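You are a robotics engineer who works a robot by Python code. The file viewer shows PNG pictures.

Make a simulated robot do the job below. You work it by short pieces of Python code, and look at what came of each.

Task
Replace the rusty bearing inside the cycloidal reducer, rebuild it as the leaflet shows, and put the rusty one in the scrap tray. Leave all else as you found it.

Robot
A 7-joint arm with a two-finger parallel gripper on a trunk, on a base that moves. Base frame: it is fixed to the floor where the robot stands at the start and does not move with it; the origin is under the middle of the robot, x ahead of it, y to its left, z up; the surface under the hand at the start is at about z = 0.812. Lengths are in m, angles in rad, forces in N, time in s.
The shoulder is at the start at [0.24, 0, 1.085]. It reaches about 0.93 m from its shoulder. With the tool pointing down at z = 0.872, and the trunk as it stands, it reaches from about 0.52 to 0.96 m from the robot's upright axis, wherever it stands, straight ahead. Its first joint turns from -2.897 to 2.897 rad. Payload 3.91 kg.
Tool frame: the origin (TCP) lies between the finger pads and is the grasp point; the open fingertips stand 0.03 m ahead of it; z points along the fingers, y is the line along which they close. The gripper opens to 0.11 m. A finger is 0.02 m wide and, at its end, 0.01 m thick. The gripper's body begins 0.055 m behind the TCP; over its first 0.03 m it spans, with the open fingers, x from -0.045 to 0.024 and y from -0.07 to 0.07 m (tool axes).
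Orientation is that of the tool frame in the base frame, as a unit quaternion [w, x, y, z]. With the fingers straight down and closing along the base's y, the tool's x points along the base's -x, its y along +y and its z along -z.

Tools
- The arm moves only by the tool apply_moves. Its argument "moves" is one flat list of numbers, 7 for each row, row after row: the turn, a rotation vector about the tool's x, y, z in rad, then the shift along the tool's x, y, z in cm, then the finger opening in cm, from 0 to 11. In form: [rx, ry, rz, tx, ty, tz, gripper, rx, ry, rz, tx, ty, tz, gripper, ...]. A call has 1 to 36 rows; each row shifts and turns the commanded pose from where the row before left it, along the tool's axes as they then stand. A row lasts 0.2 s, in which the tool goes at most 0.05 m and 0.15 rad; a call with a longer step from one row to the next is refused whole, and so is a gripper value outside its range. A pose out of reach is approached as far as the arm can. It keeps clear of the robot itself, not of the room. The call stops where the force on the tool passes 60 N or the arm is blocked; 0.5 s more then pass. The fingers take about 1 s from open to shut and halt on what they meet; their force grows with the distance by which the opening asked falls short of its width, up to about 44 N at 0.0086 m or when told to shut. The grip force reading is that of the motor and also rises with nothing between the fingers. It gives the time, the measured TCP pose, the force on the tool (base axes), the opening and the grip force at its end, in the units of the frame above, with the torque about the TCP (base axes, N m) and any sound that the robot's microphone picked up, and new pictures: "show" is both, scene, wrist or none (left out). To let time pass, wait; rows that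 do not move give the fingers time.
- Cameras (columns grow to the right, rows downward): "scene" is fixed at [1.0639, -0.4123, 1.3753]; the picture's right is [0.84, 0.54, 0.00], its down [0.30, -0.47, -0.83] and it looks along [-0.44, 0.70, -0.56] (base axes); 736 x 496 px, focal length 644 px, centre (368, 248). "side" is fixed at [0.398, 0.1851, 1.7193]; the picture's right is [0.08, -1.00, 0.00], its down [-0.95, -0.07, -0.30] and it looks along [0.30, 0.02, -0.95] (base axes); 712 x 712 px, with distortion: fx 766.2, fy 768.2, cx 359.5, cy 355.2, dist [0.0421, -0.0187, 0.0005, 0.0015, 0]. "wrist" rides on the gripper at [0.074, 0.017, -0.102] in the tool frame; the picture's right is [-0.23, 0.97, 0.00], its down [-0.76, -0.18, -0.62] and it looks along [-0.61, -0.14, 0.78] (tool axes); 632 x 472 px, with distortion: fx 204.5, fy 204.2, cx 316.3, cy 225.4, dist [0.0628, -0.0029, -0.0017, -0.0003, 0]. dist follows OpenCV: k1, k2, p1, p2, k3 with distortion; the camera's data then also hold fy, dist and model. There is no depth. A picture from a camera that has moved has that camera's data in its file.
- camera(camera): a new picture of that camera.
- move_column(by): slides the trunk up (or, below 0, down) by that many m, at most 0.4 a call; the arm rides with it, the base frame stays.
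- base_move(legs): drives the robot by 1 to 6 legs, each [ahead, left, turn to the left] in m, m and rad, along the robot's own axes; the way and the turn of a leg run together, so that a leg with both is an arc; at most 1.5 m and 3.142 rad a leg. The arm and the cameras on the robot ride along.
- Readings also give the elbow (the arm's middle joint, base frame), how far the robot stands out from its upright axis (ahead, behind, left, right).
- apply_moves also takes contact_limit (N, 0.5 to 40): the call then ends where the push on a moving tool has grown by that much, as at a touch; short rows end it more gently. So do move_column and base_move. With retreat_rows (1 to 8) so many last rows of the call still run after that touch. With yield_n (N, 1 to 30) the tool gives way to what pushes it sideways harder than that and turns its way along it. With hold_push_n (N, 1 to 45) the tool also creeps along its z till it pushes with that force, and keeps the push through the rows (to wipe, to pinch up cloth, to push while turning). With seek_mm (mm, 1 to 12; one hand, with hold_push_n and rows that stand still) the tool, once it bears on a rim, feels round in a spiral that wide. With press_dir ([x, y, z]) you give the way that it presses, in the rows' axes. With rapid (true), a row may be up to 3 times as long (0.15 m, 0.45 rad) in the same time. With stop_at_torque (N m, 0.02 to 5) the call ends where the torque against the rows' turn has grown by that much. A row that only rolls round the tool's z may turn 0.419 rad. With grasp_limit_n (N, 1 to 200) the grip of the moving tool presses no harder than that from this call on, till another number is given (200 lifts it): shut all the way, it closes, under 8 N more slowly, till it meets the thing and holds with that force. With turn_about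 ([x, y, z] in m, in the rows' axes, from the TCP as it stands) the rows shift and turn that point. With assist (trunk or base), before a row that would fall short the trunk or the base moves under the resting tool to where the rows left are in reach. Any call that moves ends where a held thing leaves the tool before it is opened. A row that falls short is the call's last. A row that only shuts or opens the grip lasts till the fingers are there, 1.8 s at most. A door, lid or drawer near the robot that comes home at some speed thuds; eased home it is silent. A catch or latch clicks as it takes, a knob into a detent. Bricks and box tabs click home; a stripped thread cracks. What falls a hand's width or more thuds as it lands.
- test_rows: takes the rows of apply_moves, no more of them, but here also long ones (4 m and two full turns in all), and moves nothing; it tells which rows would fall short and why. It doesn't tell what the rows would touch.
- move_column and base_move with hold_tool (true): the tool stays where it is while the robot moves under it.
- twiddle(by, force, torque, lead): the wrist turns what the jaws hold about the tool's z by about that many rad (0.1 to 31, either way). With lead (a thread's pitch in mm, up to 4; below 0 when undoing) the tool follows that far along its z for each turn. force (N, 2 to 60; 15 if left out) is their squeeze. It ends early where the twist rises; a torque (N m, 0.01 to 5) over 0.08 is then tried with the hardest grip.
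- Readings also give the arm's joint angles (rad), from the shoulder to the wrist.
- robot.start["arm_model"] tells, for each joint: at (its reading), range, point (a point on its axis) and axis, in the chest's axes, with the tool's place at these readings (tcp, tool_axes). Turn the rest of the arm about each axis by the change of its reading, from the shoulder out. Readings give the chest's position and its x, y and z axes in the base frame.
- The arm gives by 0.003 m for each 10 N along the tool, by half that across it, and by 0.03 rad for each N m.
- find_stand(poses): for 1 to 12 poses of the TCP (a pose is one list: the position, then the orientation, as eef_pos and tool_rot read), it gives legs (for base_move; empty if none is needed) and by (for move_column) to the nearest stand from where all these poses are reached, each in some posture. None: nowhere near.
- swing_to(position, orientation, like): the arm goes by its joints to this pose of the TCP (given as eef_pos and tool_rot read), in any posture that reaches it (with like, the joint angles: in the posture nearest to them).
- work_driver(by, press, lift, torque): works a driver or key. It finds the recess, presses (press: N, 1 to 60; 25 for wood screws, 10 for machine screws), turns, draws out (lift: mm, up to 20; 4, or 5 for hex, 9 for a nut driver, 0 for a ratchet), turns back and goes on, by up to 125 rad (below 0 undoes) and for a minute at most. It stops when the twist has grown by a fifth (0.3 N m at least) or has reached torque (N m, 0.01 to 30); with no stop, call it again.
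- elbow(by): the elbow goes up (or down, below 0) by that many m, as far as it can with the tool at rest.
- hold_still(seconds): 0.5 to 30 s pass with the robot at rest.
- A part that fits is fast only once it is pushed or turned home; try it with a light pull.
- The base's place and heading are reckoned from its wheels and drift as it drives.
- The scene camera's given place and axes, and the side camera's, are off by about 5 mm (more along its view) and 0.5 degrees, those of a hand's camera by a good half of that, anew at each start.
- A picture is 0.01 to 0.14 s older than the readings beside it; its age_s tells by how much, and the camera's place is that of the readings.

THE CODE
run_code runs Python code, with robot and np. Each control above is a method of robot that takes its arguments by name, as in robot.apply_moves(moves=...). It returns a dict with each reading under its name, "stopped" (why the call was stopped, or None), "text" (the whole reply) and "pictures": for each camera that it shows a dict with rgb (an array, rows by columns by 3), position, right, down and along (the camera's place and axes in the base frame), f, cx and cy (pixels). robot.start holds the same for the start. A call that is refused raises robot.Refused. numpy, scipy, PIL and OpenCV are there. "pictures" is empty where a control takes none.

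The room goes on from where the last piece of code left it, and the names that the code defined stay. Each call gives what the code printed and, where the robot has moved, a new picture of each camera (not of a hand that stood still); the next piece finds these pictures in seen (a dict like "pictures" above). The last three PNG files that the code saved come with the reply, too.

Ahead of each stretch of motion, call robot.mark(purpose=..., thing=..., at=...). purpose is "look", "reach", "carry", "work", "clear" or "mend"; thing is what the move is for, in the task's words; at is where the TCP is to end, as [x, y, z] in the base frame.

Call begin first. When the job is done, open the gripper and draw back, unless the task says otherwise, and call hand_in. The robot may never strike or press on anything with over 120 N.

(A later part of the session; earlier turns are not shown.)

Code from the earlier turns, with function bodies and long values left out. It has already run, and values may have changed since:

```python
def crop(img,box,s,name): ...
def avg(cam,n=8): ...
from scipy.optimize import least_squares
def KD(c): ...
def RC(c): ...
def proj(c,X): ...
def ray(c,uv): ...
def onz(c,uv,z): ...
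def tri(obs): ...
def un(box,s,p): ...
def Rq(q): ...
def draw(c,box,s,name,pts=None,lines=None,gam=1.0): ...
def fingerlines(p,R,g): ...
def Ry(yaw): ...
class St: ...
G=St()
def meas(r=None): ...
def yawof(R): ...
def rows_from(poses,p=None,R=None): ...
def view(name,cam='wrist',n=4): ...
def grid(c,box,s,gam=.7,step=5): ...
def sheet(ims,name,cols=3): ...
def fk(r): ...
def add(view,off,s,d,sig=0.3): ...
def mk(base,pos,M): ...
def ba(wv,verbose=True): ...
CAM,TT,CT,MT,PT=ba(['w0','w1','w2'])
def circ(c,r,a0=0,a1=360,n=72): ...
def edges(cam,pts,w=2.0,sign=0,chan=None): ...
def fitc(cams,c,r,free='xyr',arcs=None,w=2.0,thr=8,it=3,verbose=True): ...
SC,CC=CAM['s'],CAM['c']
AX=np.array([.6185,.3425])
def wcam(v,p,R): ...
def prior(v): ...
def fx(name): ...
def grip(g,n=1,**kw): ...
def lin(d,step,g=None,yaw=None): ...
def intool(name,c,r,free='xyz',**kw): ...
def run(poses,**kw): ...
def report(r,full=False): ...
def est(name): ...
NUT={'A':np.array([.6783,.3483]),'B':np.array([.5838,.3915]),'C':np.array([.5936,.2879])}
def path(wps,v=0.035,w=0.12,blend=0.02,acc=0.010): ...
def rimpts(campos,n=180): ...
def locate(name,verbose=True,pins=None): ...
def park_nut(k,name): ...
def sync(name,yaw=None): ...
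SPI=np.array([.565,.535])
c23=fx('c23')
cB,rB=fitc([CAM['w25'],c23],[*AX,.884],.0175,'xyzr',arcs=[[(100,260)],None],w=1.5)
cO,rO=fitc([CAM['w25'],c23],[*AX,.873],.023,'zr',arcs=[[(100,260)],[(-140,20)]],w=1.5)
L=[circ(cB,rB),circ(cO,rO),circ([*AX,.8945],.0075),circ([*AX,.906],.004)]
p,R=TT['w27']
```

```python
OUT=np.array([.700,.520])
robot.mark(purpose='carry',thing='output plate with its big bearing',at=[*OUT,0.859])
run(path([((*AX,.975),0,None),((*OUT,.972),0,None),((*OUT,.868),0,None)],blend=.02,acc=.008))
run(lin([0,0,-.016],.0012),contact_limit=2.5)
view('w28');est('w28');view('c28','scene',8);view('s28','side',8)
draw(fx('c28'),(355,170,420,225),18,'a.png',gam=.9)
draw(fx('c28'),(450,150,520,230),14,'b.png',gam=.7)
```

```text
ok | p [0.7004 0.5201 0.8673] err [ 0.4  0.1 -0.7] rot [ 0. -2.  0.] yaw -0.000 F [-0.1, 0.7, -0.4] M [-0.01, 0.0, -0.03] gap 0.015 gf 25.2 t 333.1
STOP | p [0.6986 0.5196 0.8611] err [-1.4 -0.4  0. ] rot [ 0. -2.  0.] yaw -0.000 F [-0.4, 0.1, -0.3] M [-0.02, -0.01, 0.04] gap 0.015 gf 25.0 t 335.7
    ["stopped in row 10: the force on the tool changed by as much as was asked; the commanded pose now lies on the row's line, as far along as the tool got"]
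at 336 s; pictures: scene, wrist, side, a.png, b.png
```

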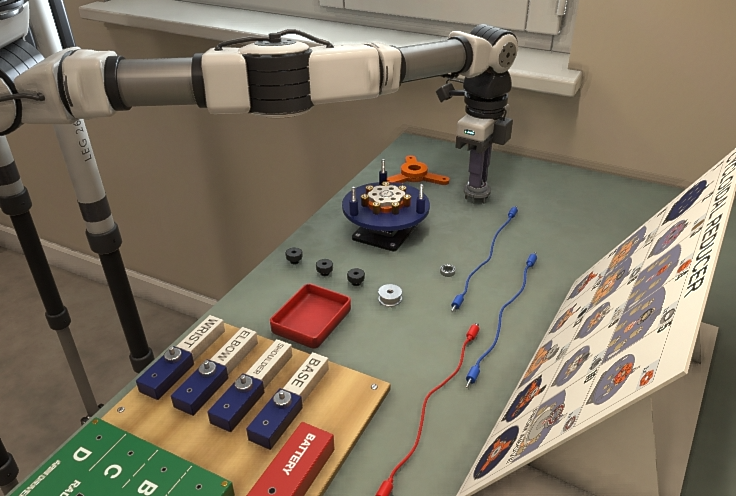

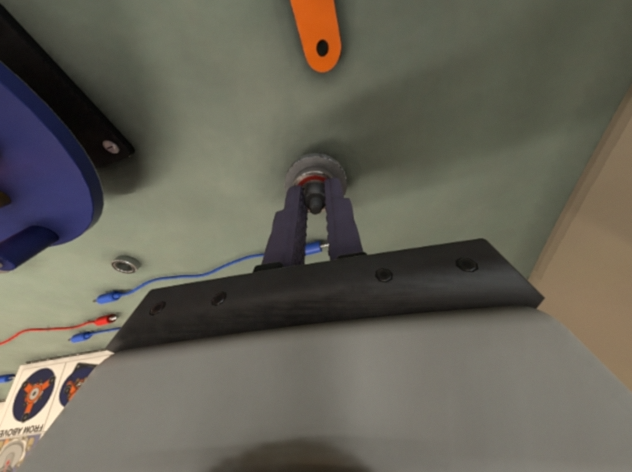

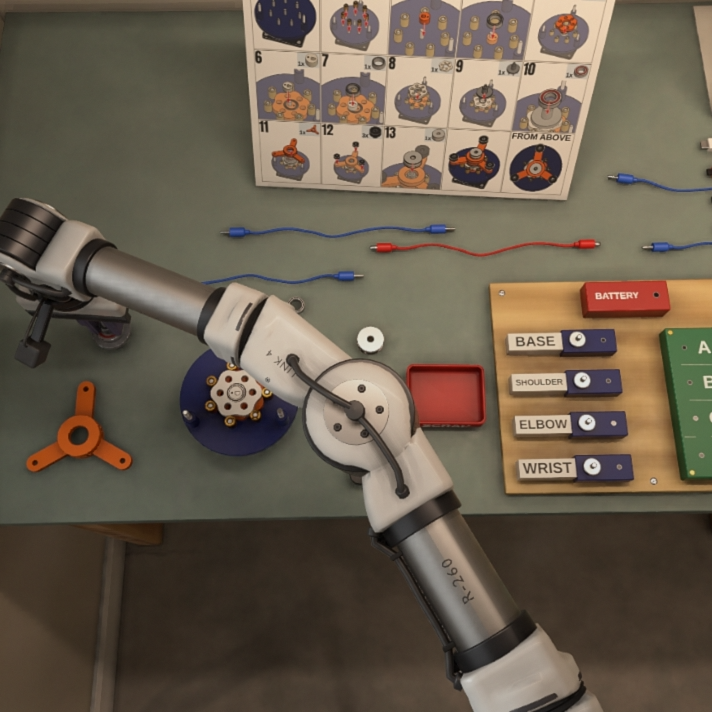

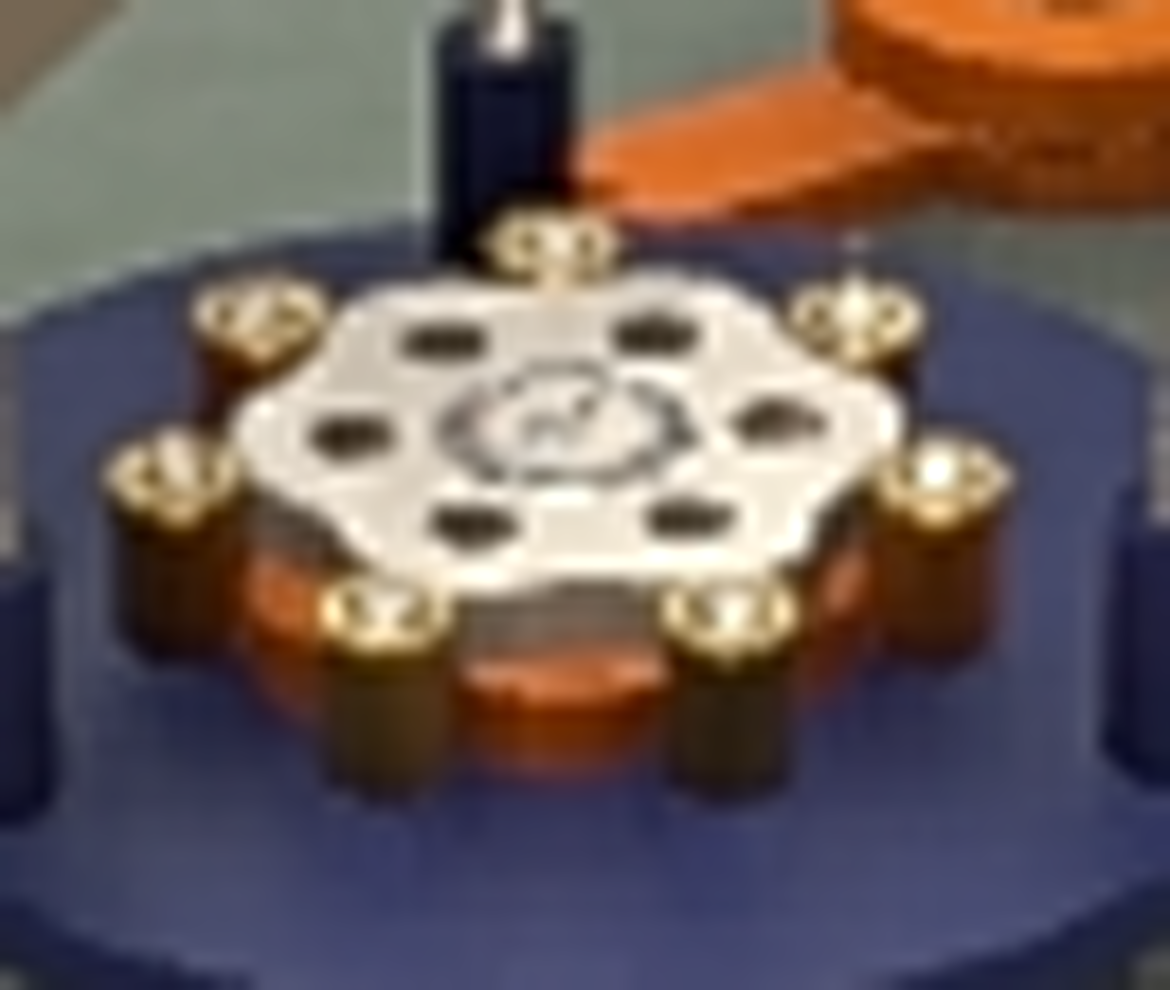

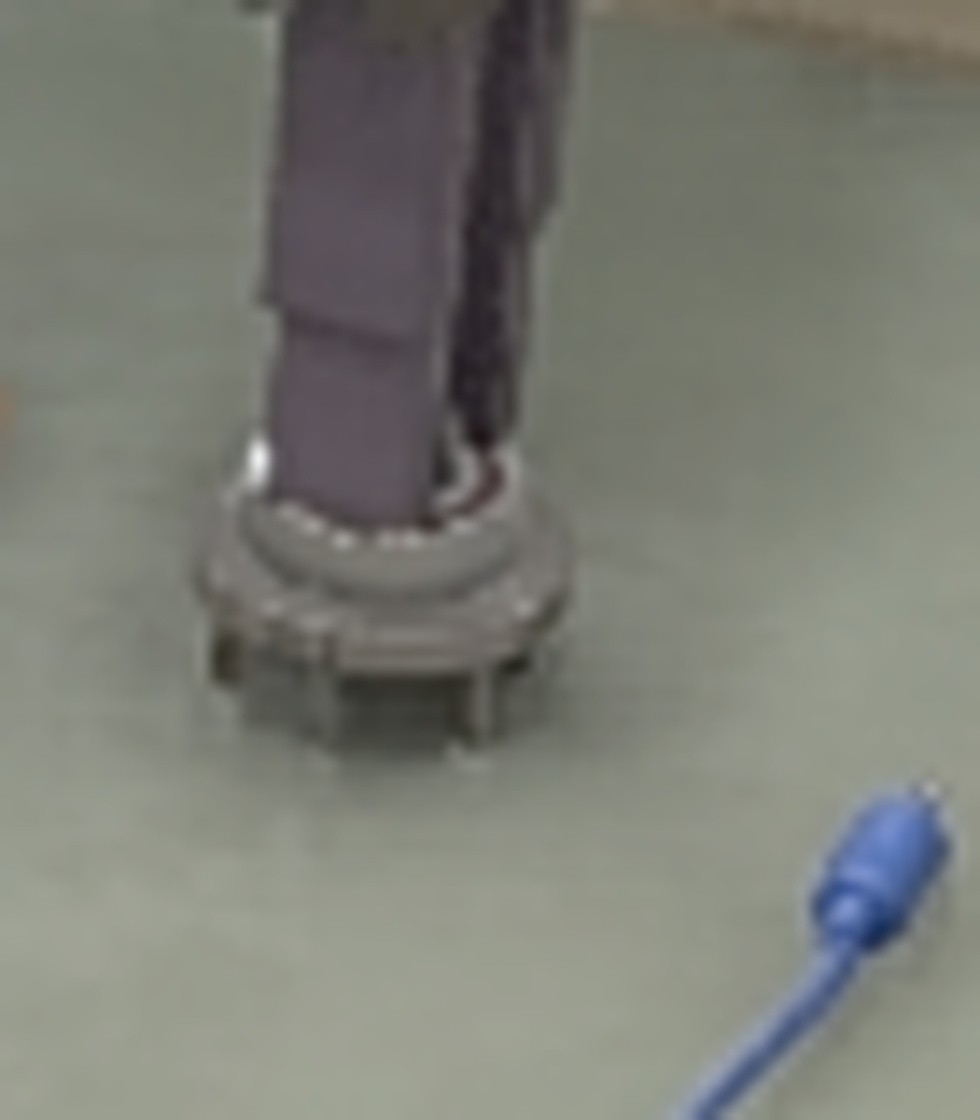

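```python
robot.mark(purpose='clear',thing='output plate with its big bearing',at=[*OUT,0.90])
OUTZ=G.p[2]
grip(2.6)
view('w29');est('w29');view('c29','scene',8);view('s29','side',8)
for n in ['w28','w29']:
    p,R=TT[n];intool(n,p+R@[0,0,.0325],rB,'xy',arcs=[[(120,240)]])
s29,c29=fx('s29'),fx('c29')
# rollers
RO=[]
for k in range(7):
    a=np.radians(172.3+k*360/7); c=[*(AX+.034*np.array([np.cos(a),np.sin(a)])),.868]
    RO.append(fitc([s29,c29,CAM['w25'],CAM['w27']],c,.006,'xyzr',w=1.2))
    d=RO[-1][0][:2]-AX; print('   ',np.linalg.norm(d),np.degrees(np.arctan2(d[1],d[0])))
draw(s29,(200,355,280,435),14,'a.png',gam=.9)
sheet([draw(fx(n),(455,170,505,210),14,None,gam=.7) for n in ['c28','c29']],'b.png',2)
```

```text
ok | p [0.6987 0.5195 0.8611] err [-1.3 -0.5  0. ] rot [ 0. -2.  0.] yaw -0.000 F [-0.5, 0.3, 0.0] M [0.01, 0.02, 0.01] gap 0.0262 gf 0.1 t 336.4
    ['mean force: [0.13, 0.01, 0.08]']
circle [0.6991 0.5192 0.8281] r 0.01724 med px 0.11 n 19
  in tool mm [-0.08 -0.58 32.5 ]
circle [0.7004 0.5198 0.8281] r 0.01724 med px 0.10 n 20
  in tool mm [-1.32  0.09 32.5 ]
circle [0.5852 0.3469 0.8686] r 0.00618 med px 0.23 n 268
    0.03354430088722417 172.45182983065357
circle [0.5941 0.3188 0.8694] r 0.00582 med px 0.20 n 276
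    0.034026900671505295 -135.77188318868167
circle [0.622  0.3083 0.869 ] r 0.00584 med px 0.19 n 242
    0.03438054465402248 -84.13438720829897
circle [0.6475 0.3236 0.869 ] r 0.00587 med px 0.10 n 154
    0.03467844554445264 -33.111021501455326
circle [0.6511 0.3531 0.869 ] r 0.00591 med px 0.21 n 172
    0.034280737024539244 18.01512422743379
circle [0.6303 0.3745 0.8688] r 0.00586 med px 0.20 n 266
    0.034102936394813044 69.7295677171835
circle [0.6014 0.3716 0.8677] r 0.00617 med px 0.21 n 261
    0.03380699983123657 120.45717733478274
at 336 s; pictures: scene, wrist, side, a.png, b.png
```

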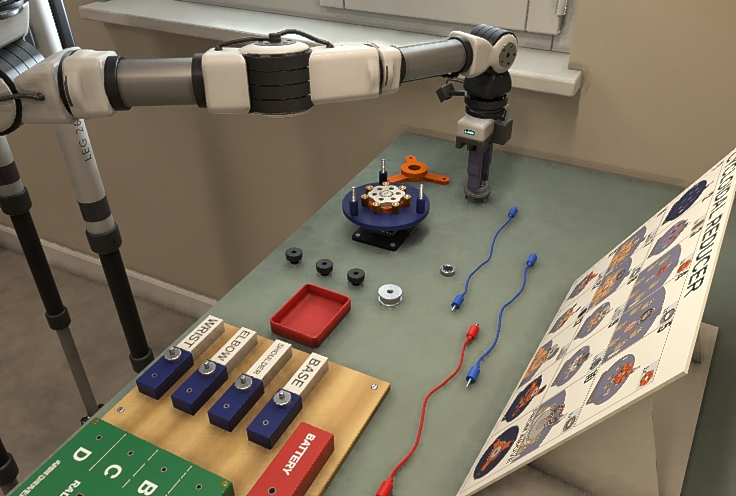

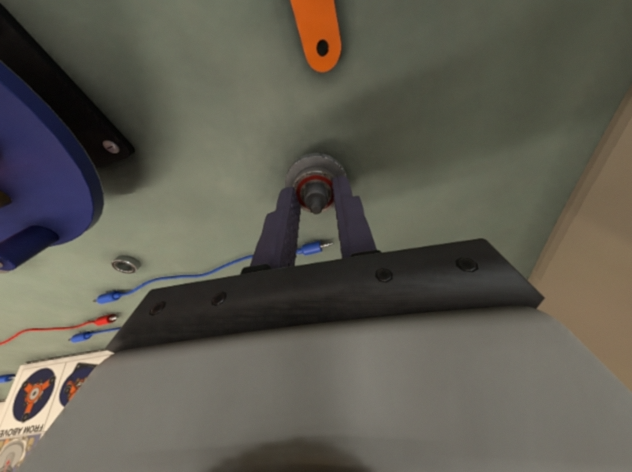

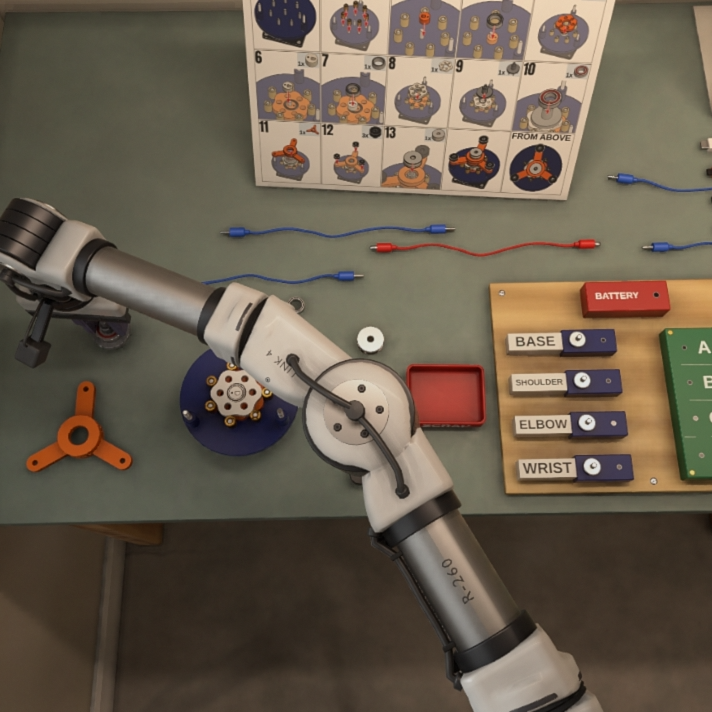

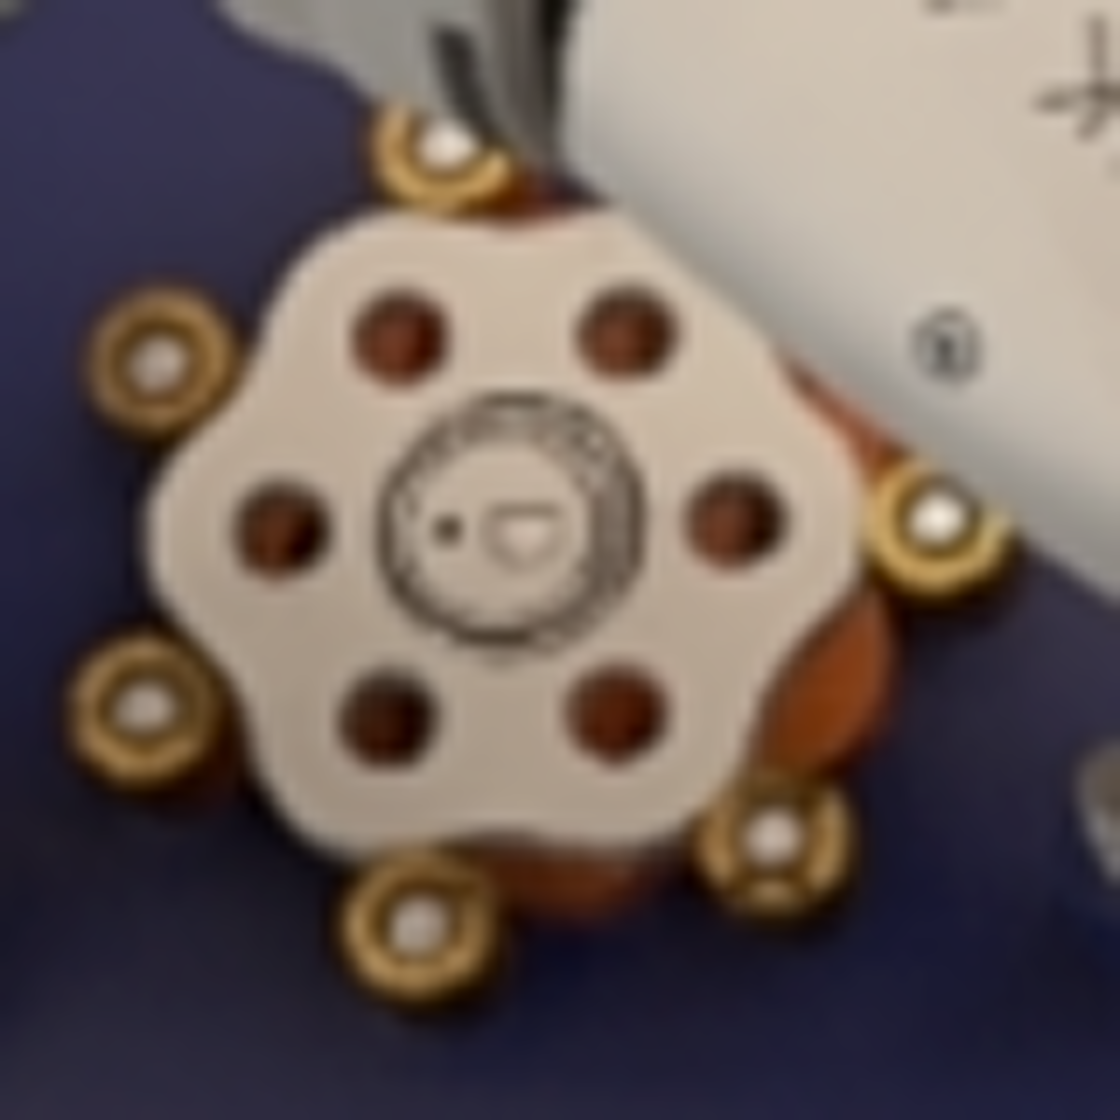

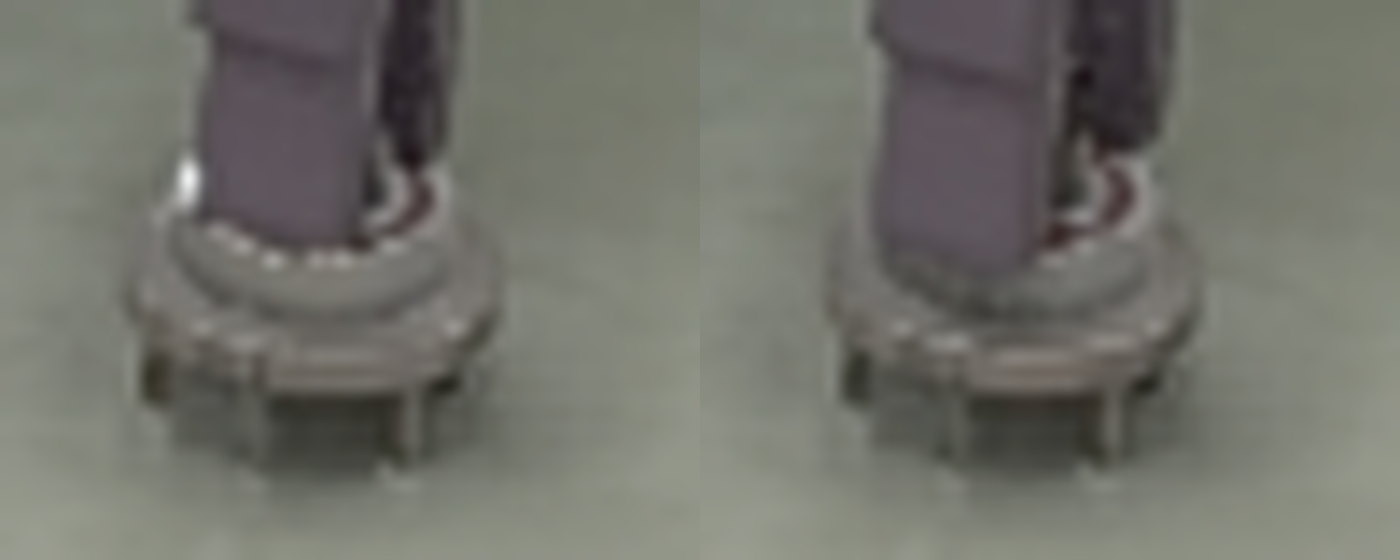

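```python
hs=[(399,338),(626,334),(735,521),(616,714),(388,721),(281,528)]
HO=[]
for h in hs:
    X=onz(s29,un((200,355),14,h),.868)
    cams=[s29,c29]
    c,r=fitc(cams,X,.0037,'xyzr',w=1.2); HO.append(c)
HO=np.array(HO); cW=HO.mean(0); print('centre',cW,(cW[:2]-AX)*1000)
d=HO[:,:2]-cW[:2]; print(np.linalg.norm(d,axis=1),np.degrees(np.arctan2(d[:,1],d[:,0])))
RC_=np.mean([r[0] for r in RO],0); print('roller centre',RC_)
def cyc(c,th,z,R=.034,rr=.006,e=.002,N=7,n=241):
    t=np.linspace(0,2*np.pi,n)
    P=R*np.exp(1j*t)+e*np.exp(1j*N*t); T=1j*R*np.exp(1j*t)+1j*N*e*np.exp(1j*N*t)
    Q=(P+1j*T/abs(T)*rr)*np.exp(1j*th)
    return np.c_[c[0]+Q.real,c[1]+Q.imag,np.full(n,z)]
def fitcyc(cams,v,free,w=1.5,thr=15,masks=None,verbose=True):
    v=dict(v)
    F=lambda u:cyc([u['x'],u['y']],u['th'],u['z'],rr=u['rr'],e=u['e'])
    for k in range(3):
        E=[]
        for j,cam in enumerate(cams):
            e,nr,g=edges(cam,F(v),w if k==0 else 1.0); ok=g>thr
            if masks and masks[j] is not None: ok&=masks[j](F(v),e,nr)
            E.append((cam,e,nr,ok))
        def res(x):
            u=dict(v);u.update(zip(free,x));P=F(u)
            return np.concatenate([((proj(cam,P)-e)*nr).sum(1)[ok] for cam,e,nr,ok in E])
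        s=least_squares(res,[v[f] for f in free],x_scale=[.03 if f=='th' else .001 for f in free],loss='cauchy',f_scale=.2); v.update(zip(free,s.x))
    if verbose: print({k:round(float(np.degrees(x) if k=='th' else x),5) for k,x in v.items()},'med',np.median(abs(s.fun)).round(2),len(s.fun))
    return v,F(v)
vW,PW=fitcyc([s29,c29,CAM['w27']],dict(x=cW[0],y=cW[1],z=cW[2],th=np.radians(95.2),rr=.0062,e=.002),['x','y','z','th','rr','e'])
L=[PW]+[circ(r[0],.006) for r in RO]+[circ(h,.004) for h in HO]+[circ(cW,.0105)]
draw(s29,(200,355,280,435),14,'a.png',lines=L,gam=.9)
draw(c29,(355,170,420,225),18,'b.png',lines=L,gam=.9)
draw(CAM['w27'],(265,110,370,200),12,'c.png',lines=L,gam=.7)
```

```text
circle [0.6337 0.355  0.8682] r 0.00406 med px 0.10 n 144
circle [0.6356 0.3364 0.8682] r 0.00404 med px 0.10 n 144
circle [0.6203 0.3255 0.8683] r 0.00407 med px 0.10 n 144
circle [0.6033 0.3331 0.8683] r 0.00409 med px 0.10 n 144
circle [0.6014 0.3518 0.8684] r 0.00401 med px 0.10 n 144
circle [0.6167 0.3625 0.8683] r 0.00403 med px 0.10 n 144
centre [0.6185 0.3441 0.8683] [-0.0006  1.5606]
[0.0187 0.0187 0.0186 0.0187 0.0188 0.0186] [  35.8265  -24.2039  -84.3544 -144.2206  155.7439   95.5894]
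roller centre [0.6188 0.3424 0.8688]
{'x': 0.61853, 'y': 0.34403, 'z': 0.86845, 'th': 95.46885, 'rr': 0.00643, 'e': 0.00199} med 0.19 593
at 336 s; pictures: a.png, b.png, c.png
```

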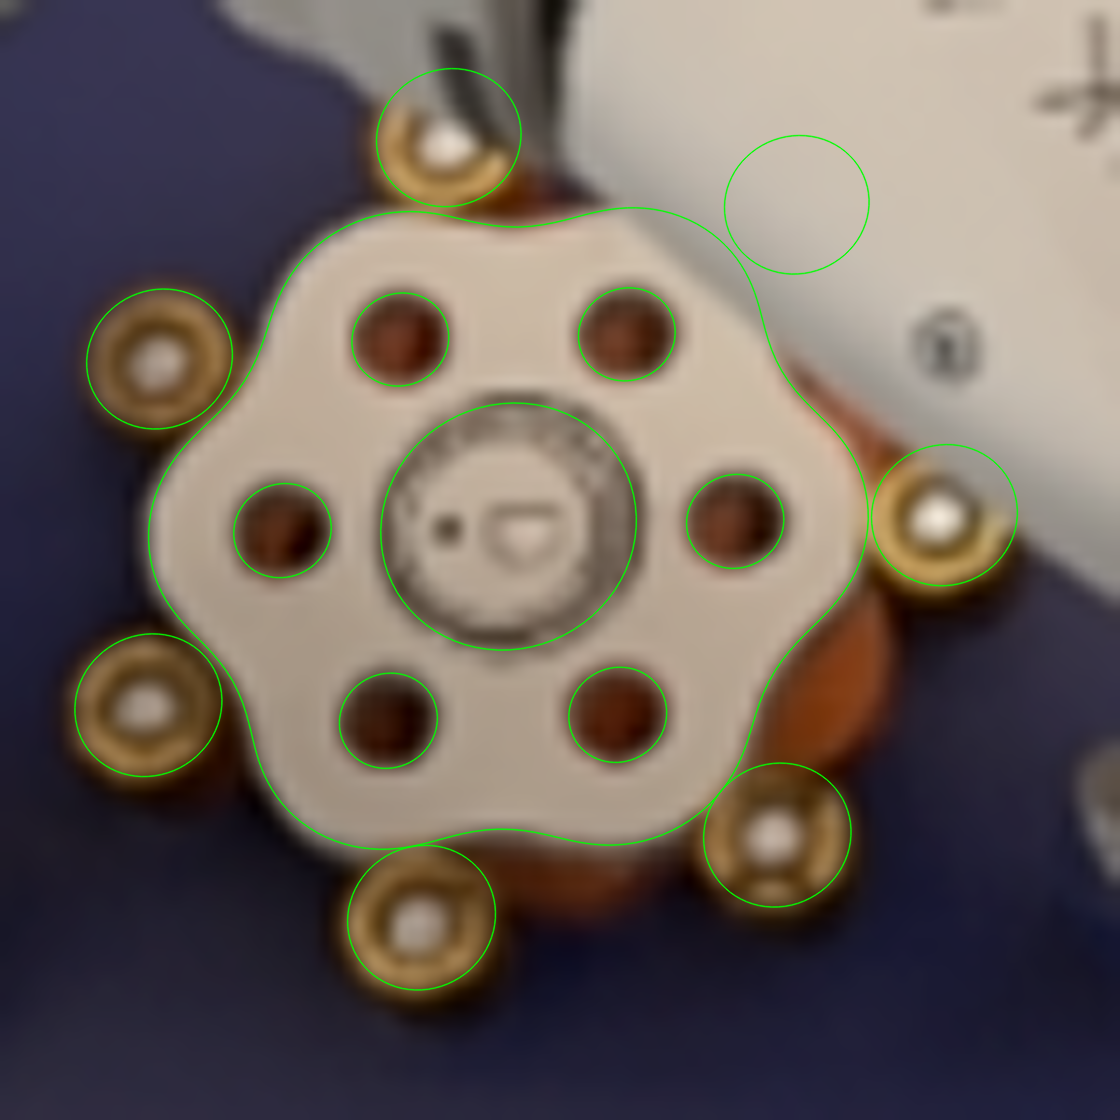

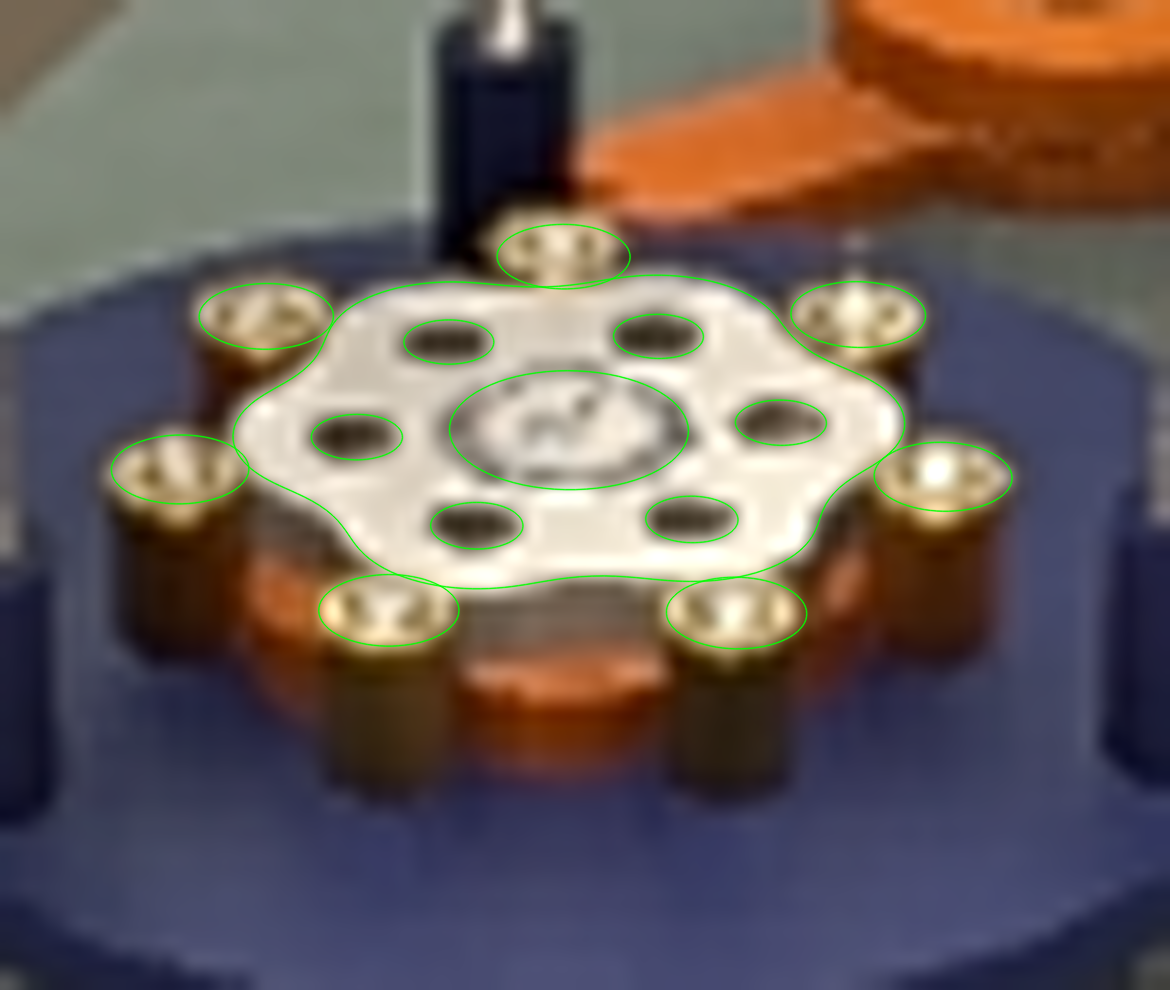

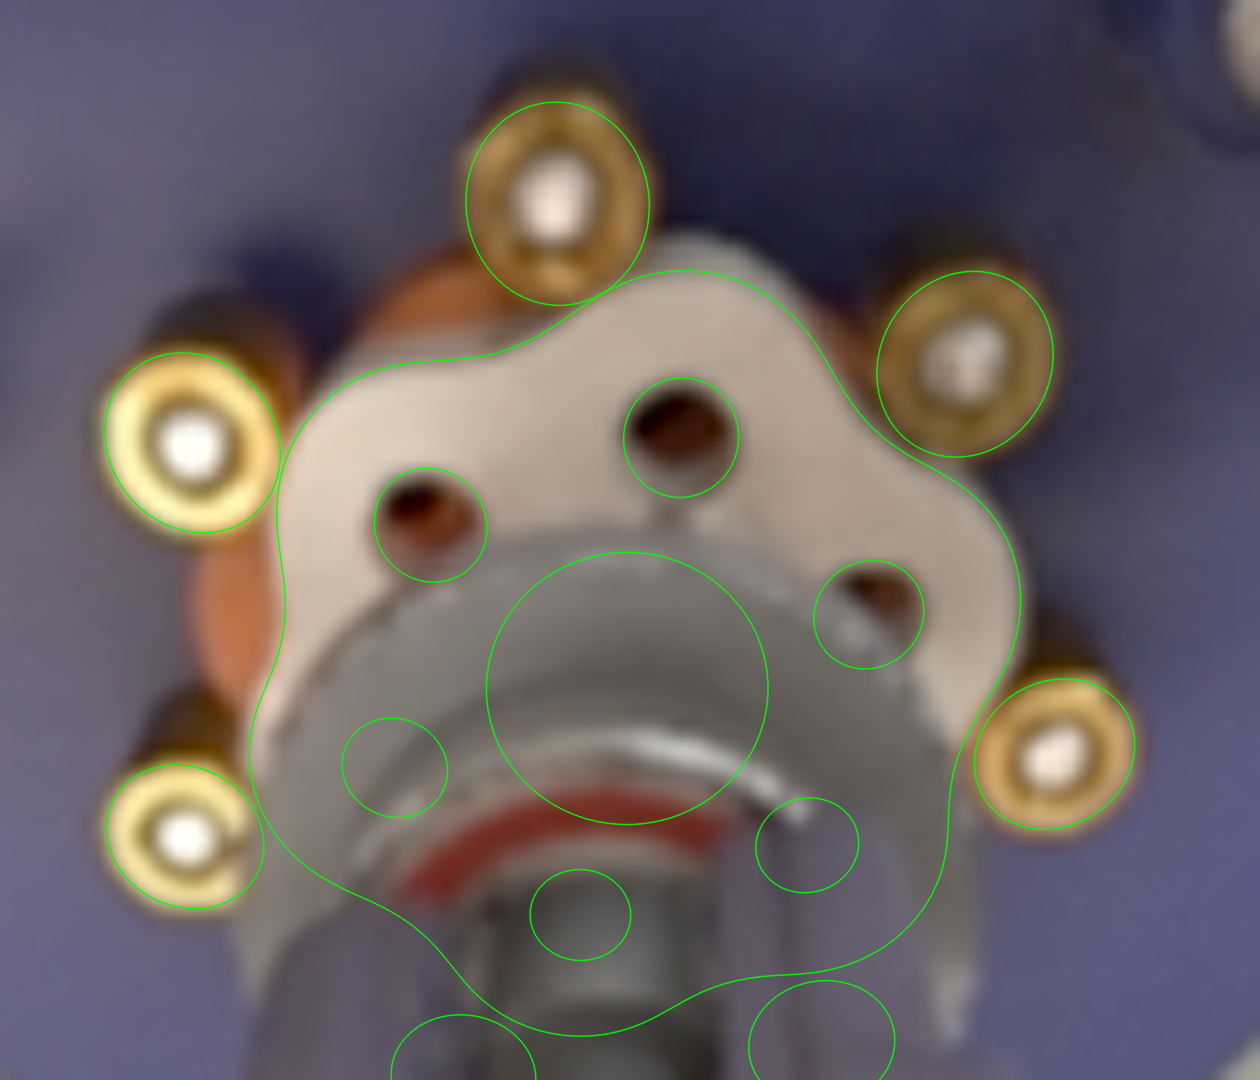

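```python
RCEN=np.array([.6187,.3424]); A0=np.radians(275.2)
ROL=np.array([RCEN+.034*np.array([np.cos(A0+k*2*np.pi/7),np.sin(A0+k*2*np.pi/7)]) for k in range(7)])
POST=np.array([NUT[k] for k in 'ABC'])
def rectd(P,x0,x1,y0,y1):
    dx=np.maximum(np.maximum(x0-P[:,0],P[:,0]-x1),0);dy=np.maximum(np.maximum(y0-P[:,1],P[:,1]-y1),0);return np.hypot(dx,dy)
def chord(PD,ang,ve,op=.003):
    v=np.array([np.cos(ang),np.sin(ang)]);u=np.array([-v[1],v[0]]);T=lambda P:np.c_[(P[:,:2]-RCEN)@u,(P[:,:2]-RCEN)@v]
    D=T(PD);t=np.gradient(D,axis=0);m=(D[:,1]>=ve)&(D[:,1]<=ve+.02);out=[]
    for sg in (1,-1):
        i=np.where(m)[0][np.argmax(sg*D[m,0])];uu=D[i,0];a=np.degrees(np.arctan(abs(t[i,0]/t[i,1])))
        lo,hi=sorted([uu-sg*.001,uu+sg*(op+.01)])
        out.append((round(uu*1000,1),round(a,1),round((rectd(T(ROL),lo,hi,ve,ve+.02).min()-.006)*1000,1),round((rectd(T(POST),lo,hi,ve,ve+.02).min()-.0065)*1000,1)))
    return out
PWf=cyc([vW['x'],vW['y']],vW['th'],.8684,rr=.0064,n=2401)
cOr=RCEN+.002*np.array([np.cos(A0),np.sin(A0)]); POf=cyc(cOr,np.radians(65.4),.861,rr=.0064,n=2401)
for ve in (.014,.0145,.015,.016):
    print(ve,'white',[tuple(map(float,o)) for o in chord(PWf,np.radians(95.2),ve)],'orange',[tuple(map(float,o)) for o in chord(POf,np.radians(249.5),ve)])
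for uv in [(578,72),(578,95),(140,20)]:
    d=ray(CC,uv)[0]
    print([ (CC['position']+d*(y-CC['position'][1])/d[1]).round(3) for y in (.62,.66,.72)])
print(onz(CC,(408,133),.798),onz(CC,(680,188),.798))
YW=np.radians(95.2)-np.pi; vW_=np.array([np.cos(np.radians(95.2)),np.sin(np.radians(95.2))])
TW=RCEN+.0245*vW_
ps=path([((*OUT,.93),0,None),((.68,.47,.96),-.3,6.0),((*TW,.955),YW,None),((*TW,.906),YW,None)],blend=.025,acc=.009)
print(len(ps),robot.test_rows(moves=rows_from(ps))['text'])
draw(s29,(200,355,280,435),12,'a.png',lines=[POf[::10]]+fingerlines(np.array([*TW,.8984]),Ry(YW),.06),gam=.9)
```

```text
0.014 white [(26.7, 16.6, 0.4, 11.6), (-26.6, 16.0, 0.4, 17.9)] orange [(27.1, 9.7, 0.4, 33.5), (-26.1, 21.8, 0.4, 26.6)]
0.0145 white [(26.6, 19.5, 0.9, 11.1), (-26.5, 18.8, 0.9, 18.3)] orange [(27.0, 12.4, 0.9, 33.1), (-25.9, 24.7, 0.9, 26.1)]
0.015 white [(26.4, 22.3, 1.4, 10.6), (-26.3, 21.6, 1.4, 18.7)] orange [(26.9, 14.7, 1.4, 32.7), (-25.6, 27.5, 1.4, 25.5)]
0.016 white [(25.9, 28.1, 2.4, 9.6), (-25.8, 27.0, 2.4, 19.7)] orange [(26.6, 20.2, 2.4, 31.8), (-25.0, 33.7, 2.4, 24.4)]
[array([0.812, 0.62 , 1.017]), array([0.802, 0.66 , 1.003]), array([0.787, 0.72 , 0.982])]
[array([0.819, 0.62 , 0.98 ]), array([0.809, 0.66 , 0.964]), array([0.795, 0.72 , 0.941])]
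[array([-0.235,  0.62 ,  0.954]), array([-0.285,  0.66 ,  0.938]), array([-0.361,  0.72 ,  0.914])]
[0.4622 0.6956 0.798 ] [0.9995 0.7459 0.798 ]
20 every row is in reach
at 336 s; pictures: scene, wrist, side, a.png
```

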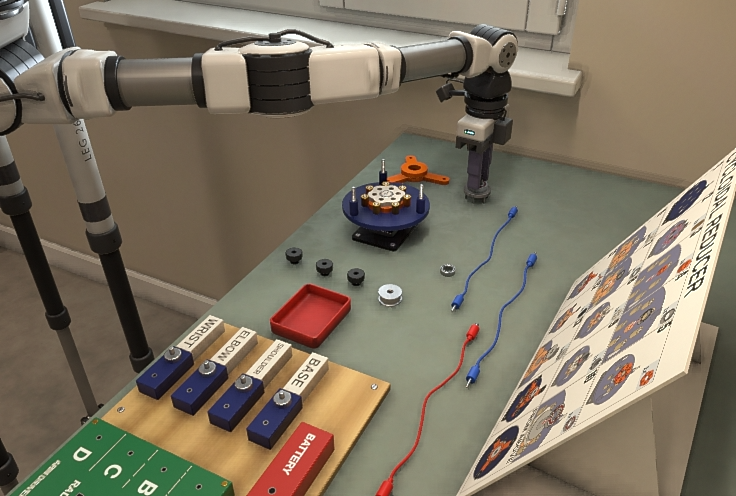

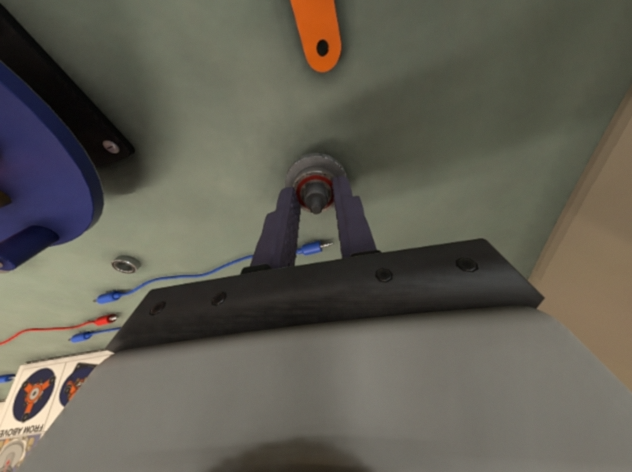

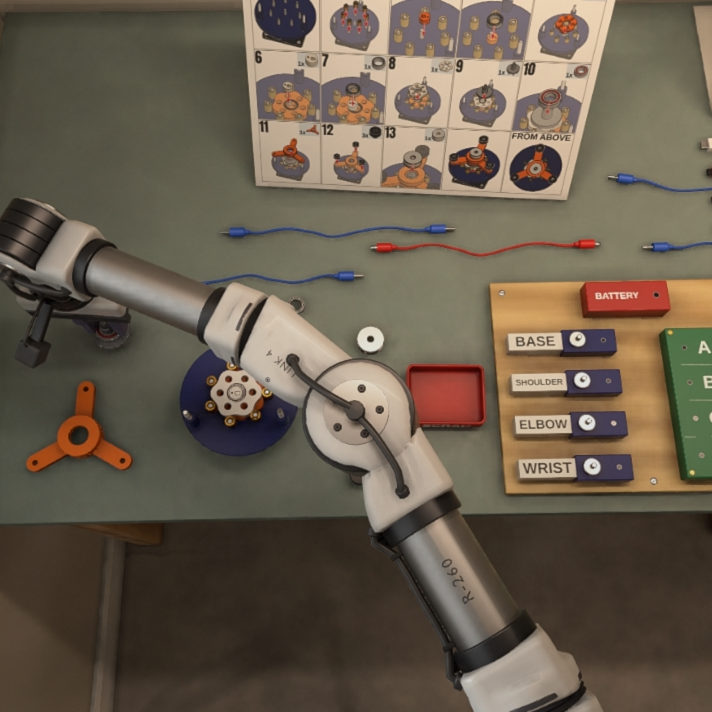

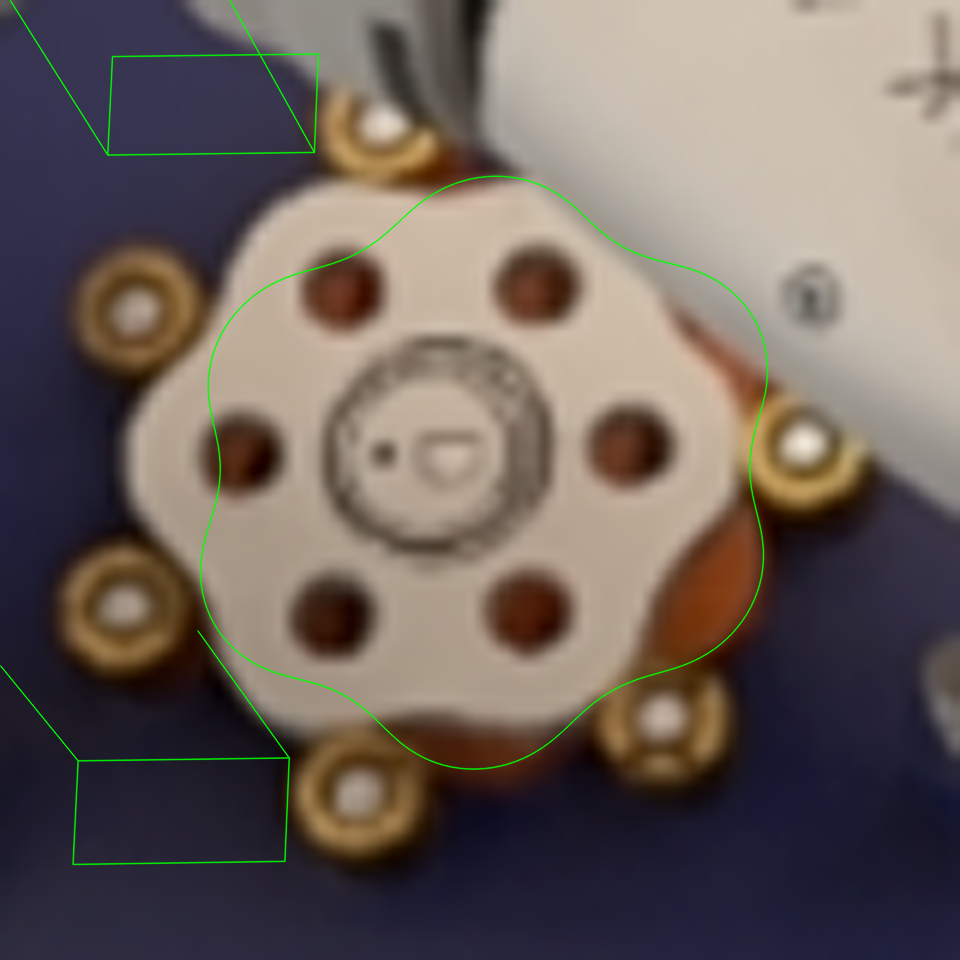

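```python
robot.mark(purpose='reach',thing='white cycloidal disc',at=[*TW,0.894])
run(ps)
view('w30',n=6);locate('w30');view('c30','scene')
p,R=TT['w30']
print('v of TCP mm',((p+R@[0,0,.03])[:2]-RCEN)@vW_*1000,'u',((p+R@[0,0,.03])[:2]-RCEN)@np.array([-vW_[1],vW_[0]])*1000)
L=[PW]+[circ([*r,.869],.006) for r in ROL]+fingerlines(p,R,G.last['finger_gap'])
draw(CAM['w30'],(240,140,400,270),9,'a.png',lines=L,gam=.8)
draw(CAM['w30'],(280,180,360,260),14,'b.png',gam=.9)
```

```text
ok | p [0.6163 0.3679 0.9053] err [-0.2  1.1 -0.7] rot [ 3.  0. -4.] yaw -1.485 F [-0.5, 0.5, 0.5] M [-0.01, -0.01, 0.03] gap 0.0598 gf 0.2 t 340.7
w30 true p [0.6165 0.3675 0.905 ] tip [0.6165 0.3672 0.875 ] corr [  0.8   1.    0.  -11.1  -0.3   0.1] vs cmd [-0.01  0.72 -1.  ] tilt [ 1.9 -9.5] yaw -1.483 n 125 med px 0.19
v of TCP mm 24.93066982549421 u -0.0895754572531682
at 341 s; pictures: scene, wrist, side, a.png, b.png
```

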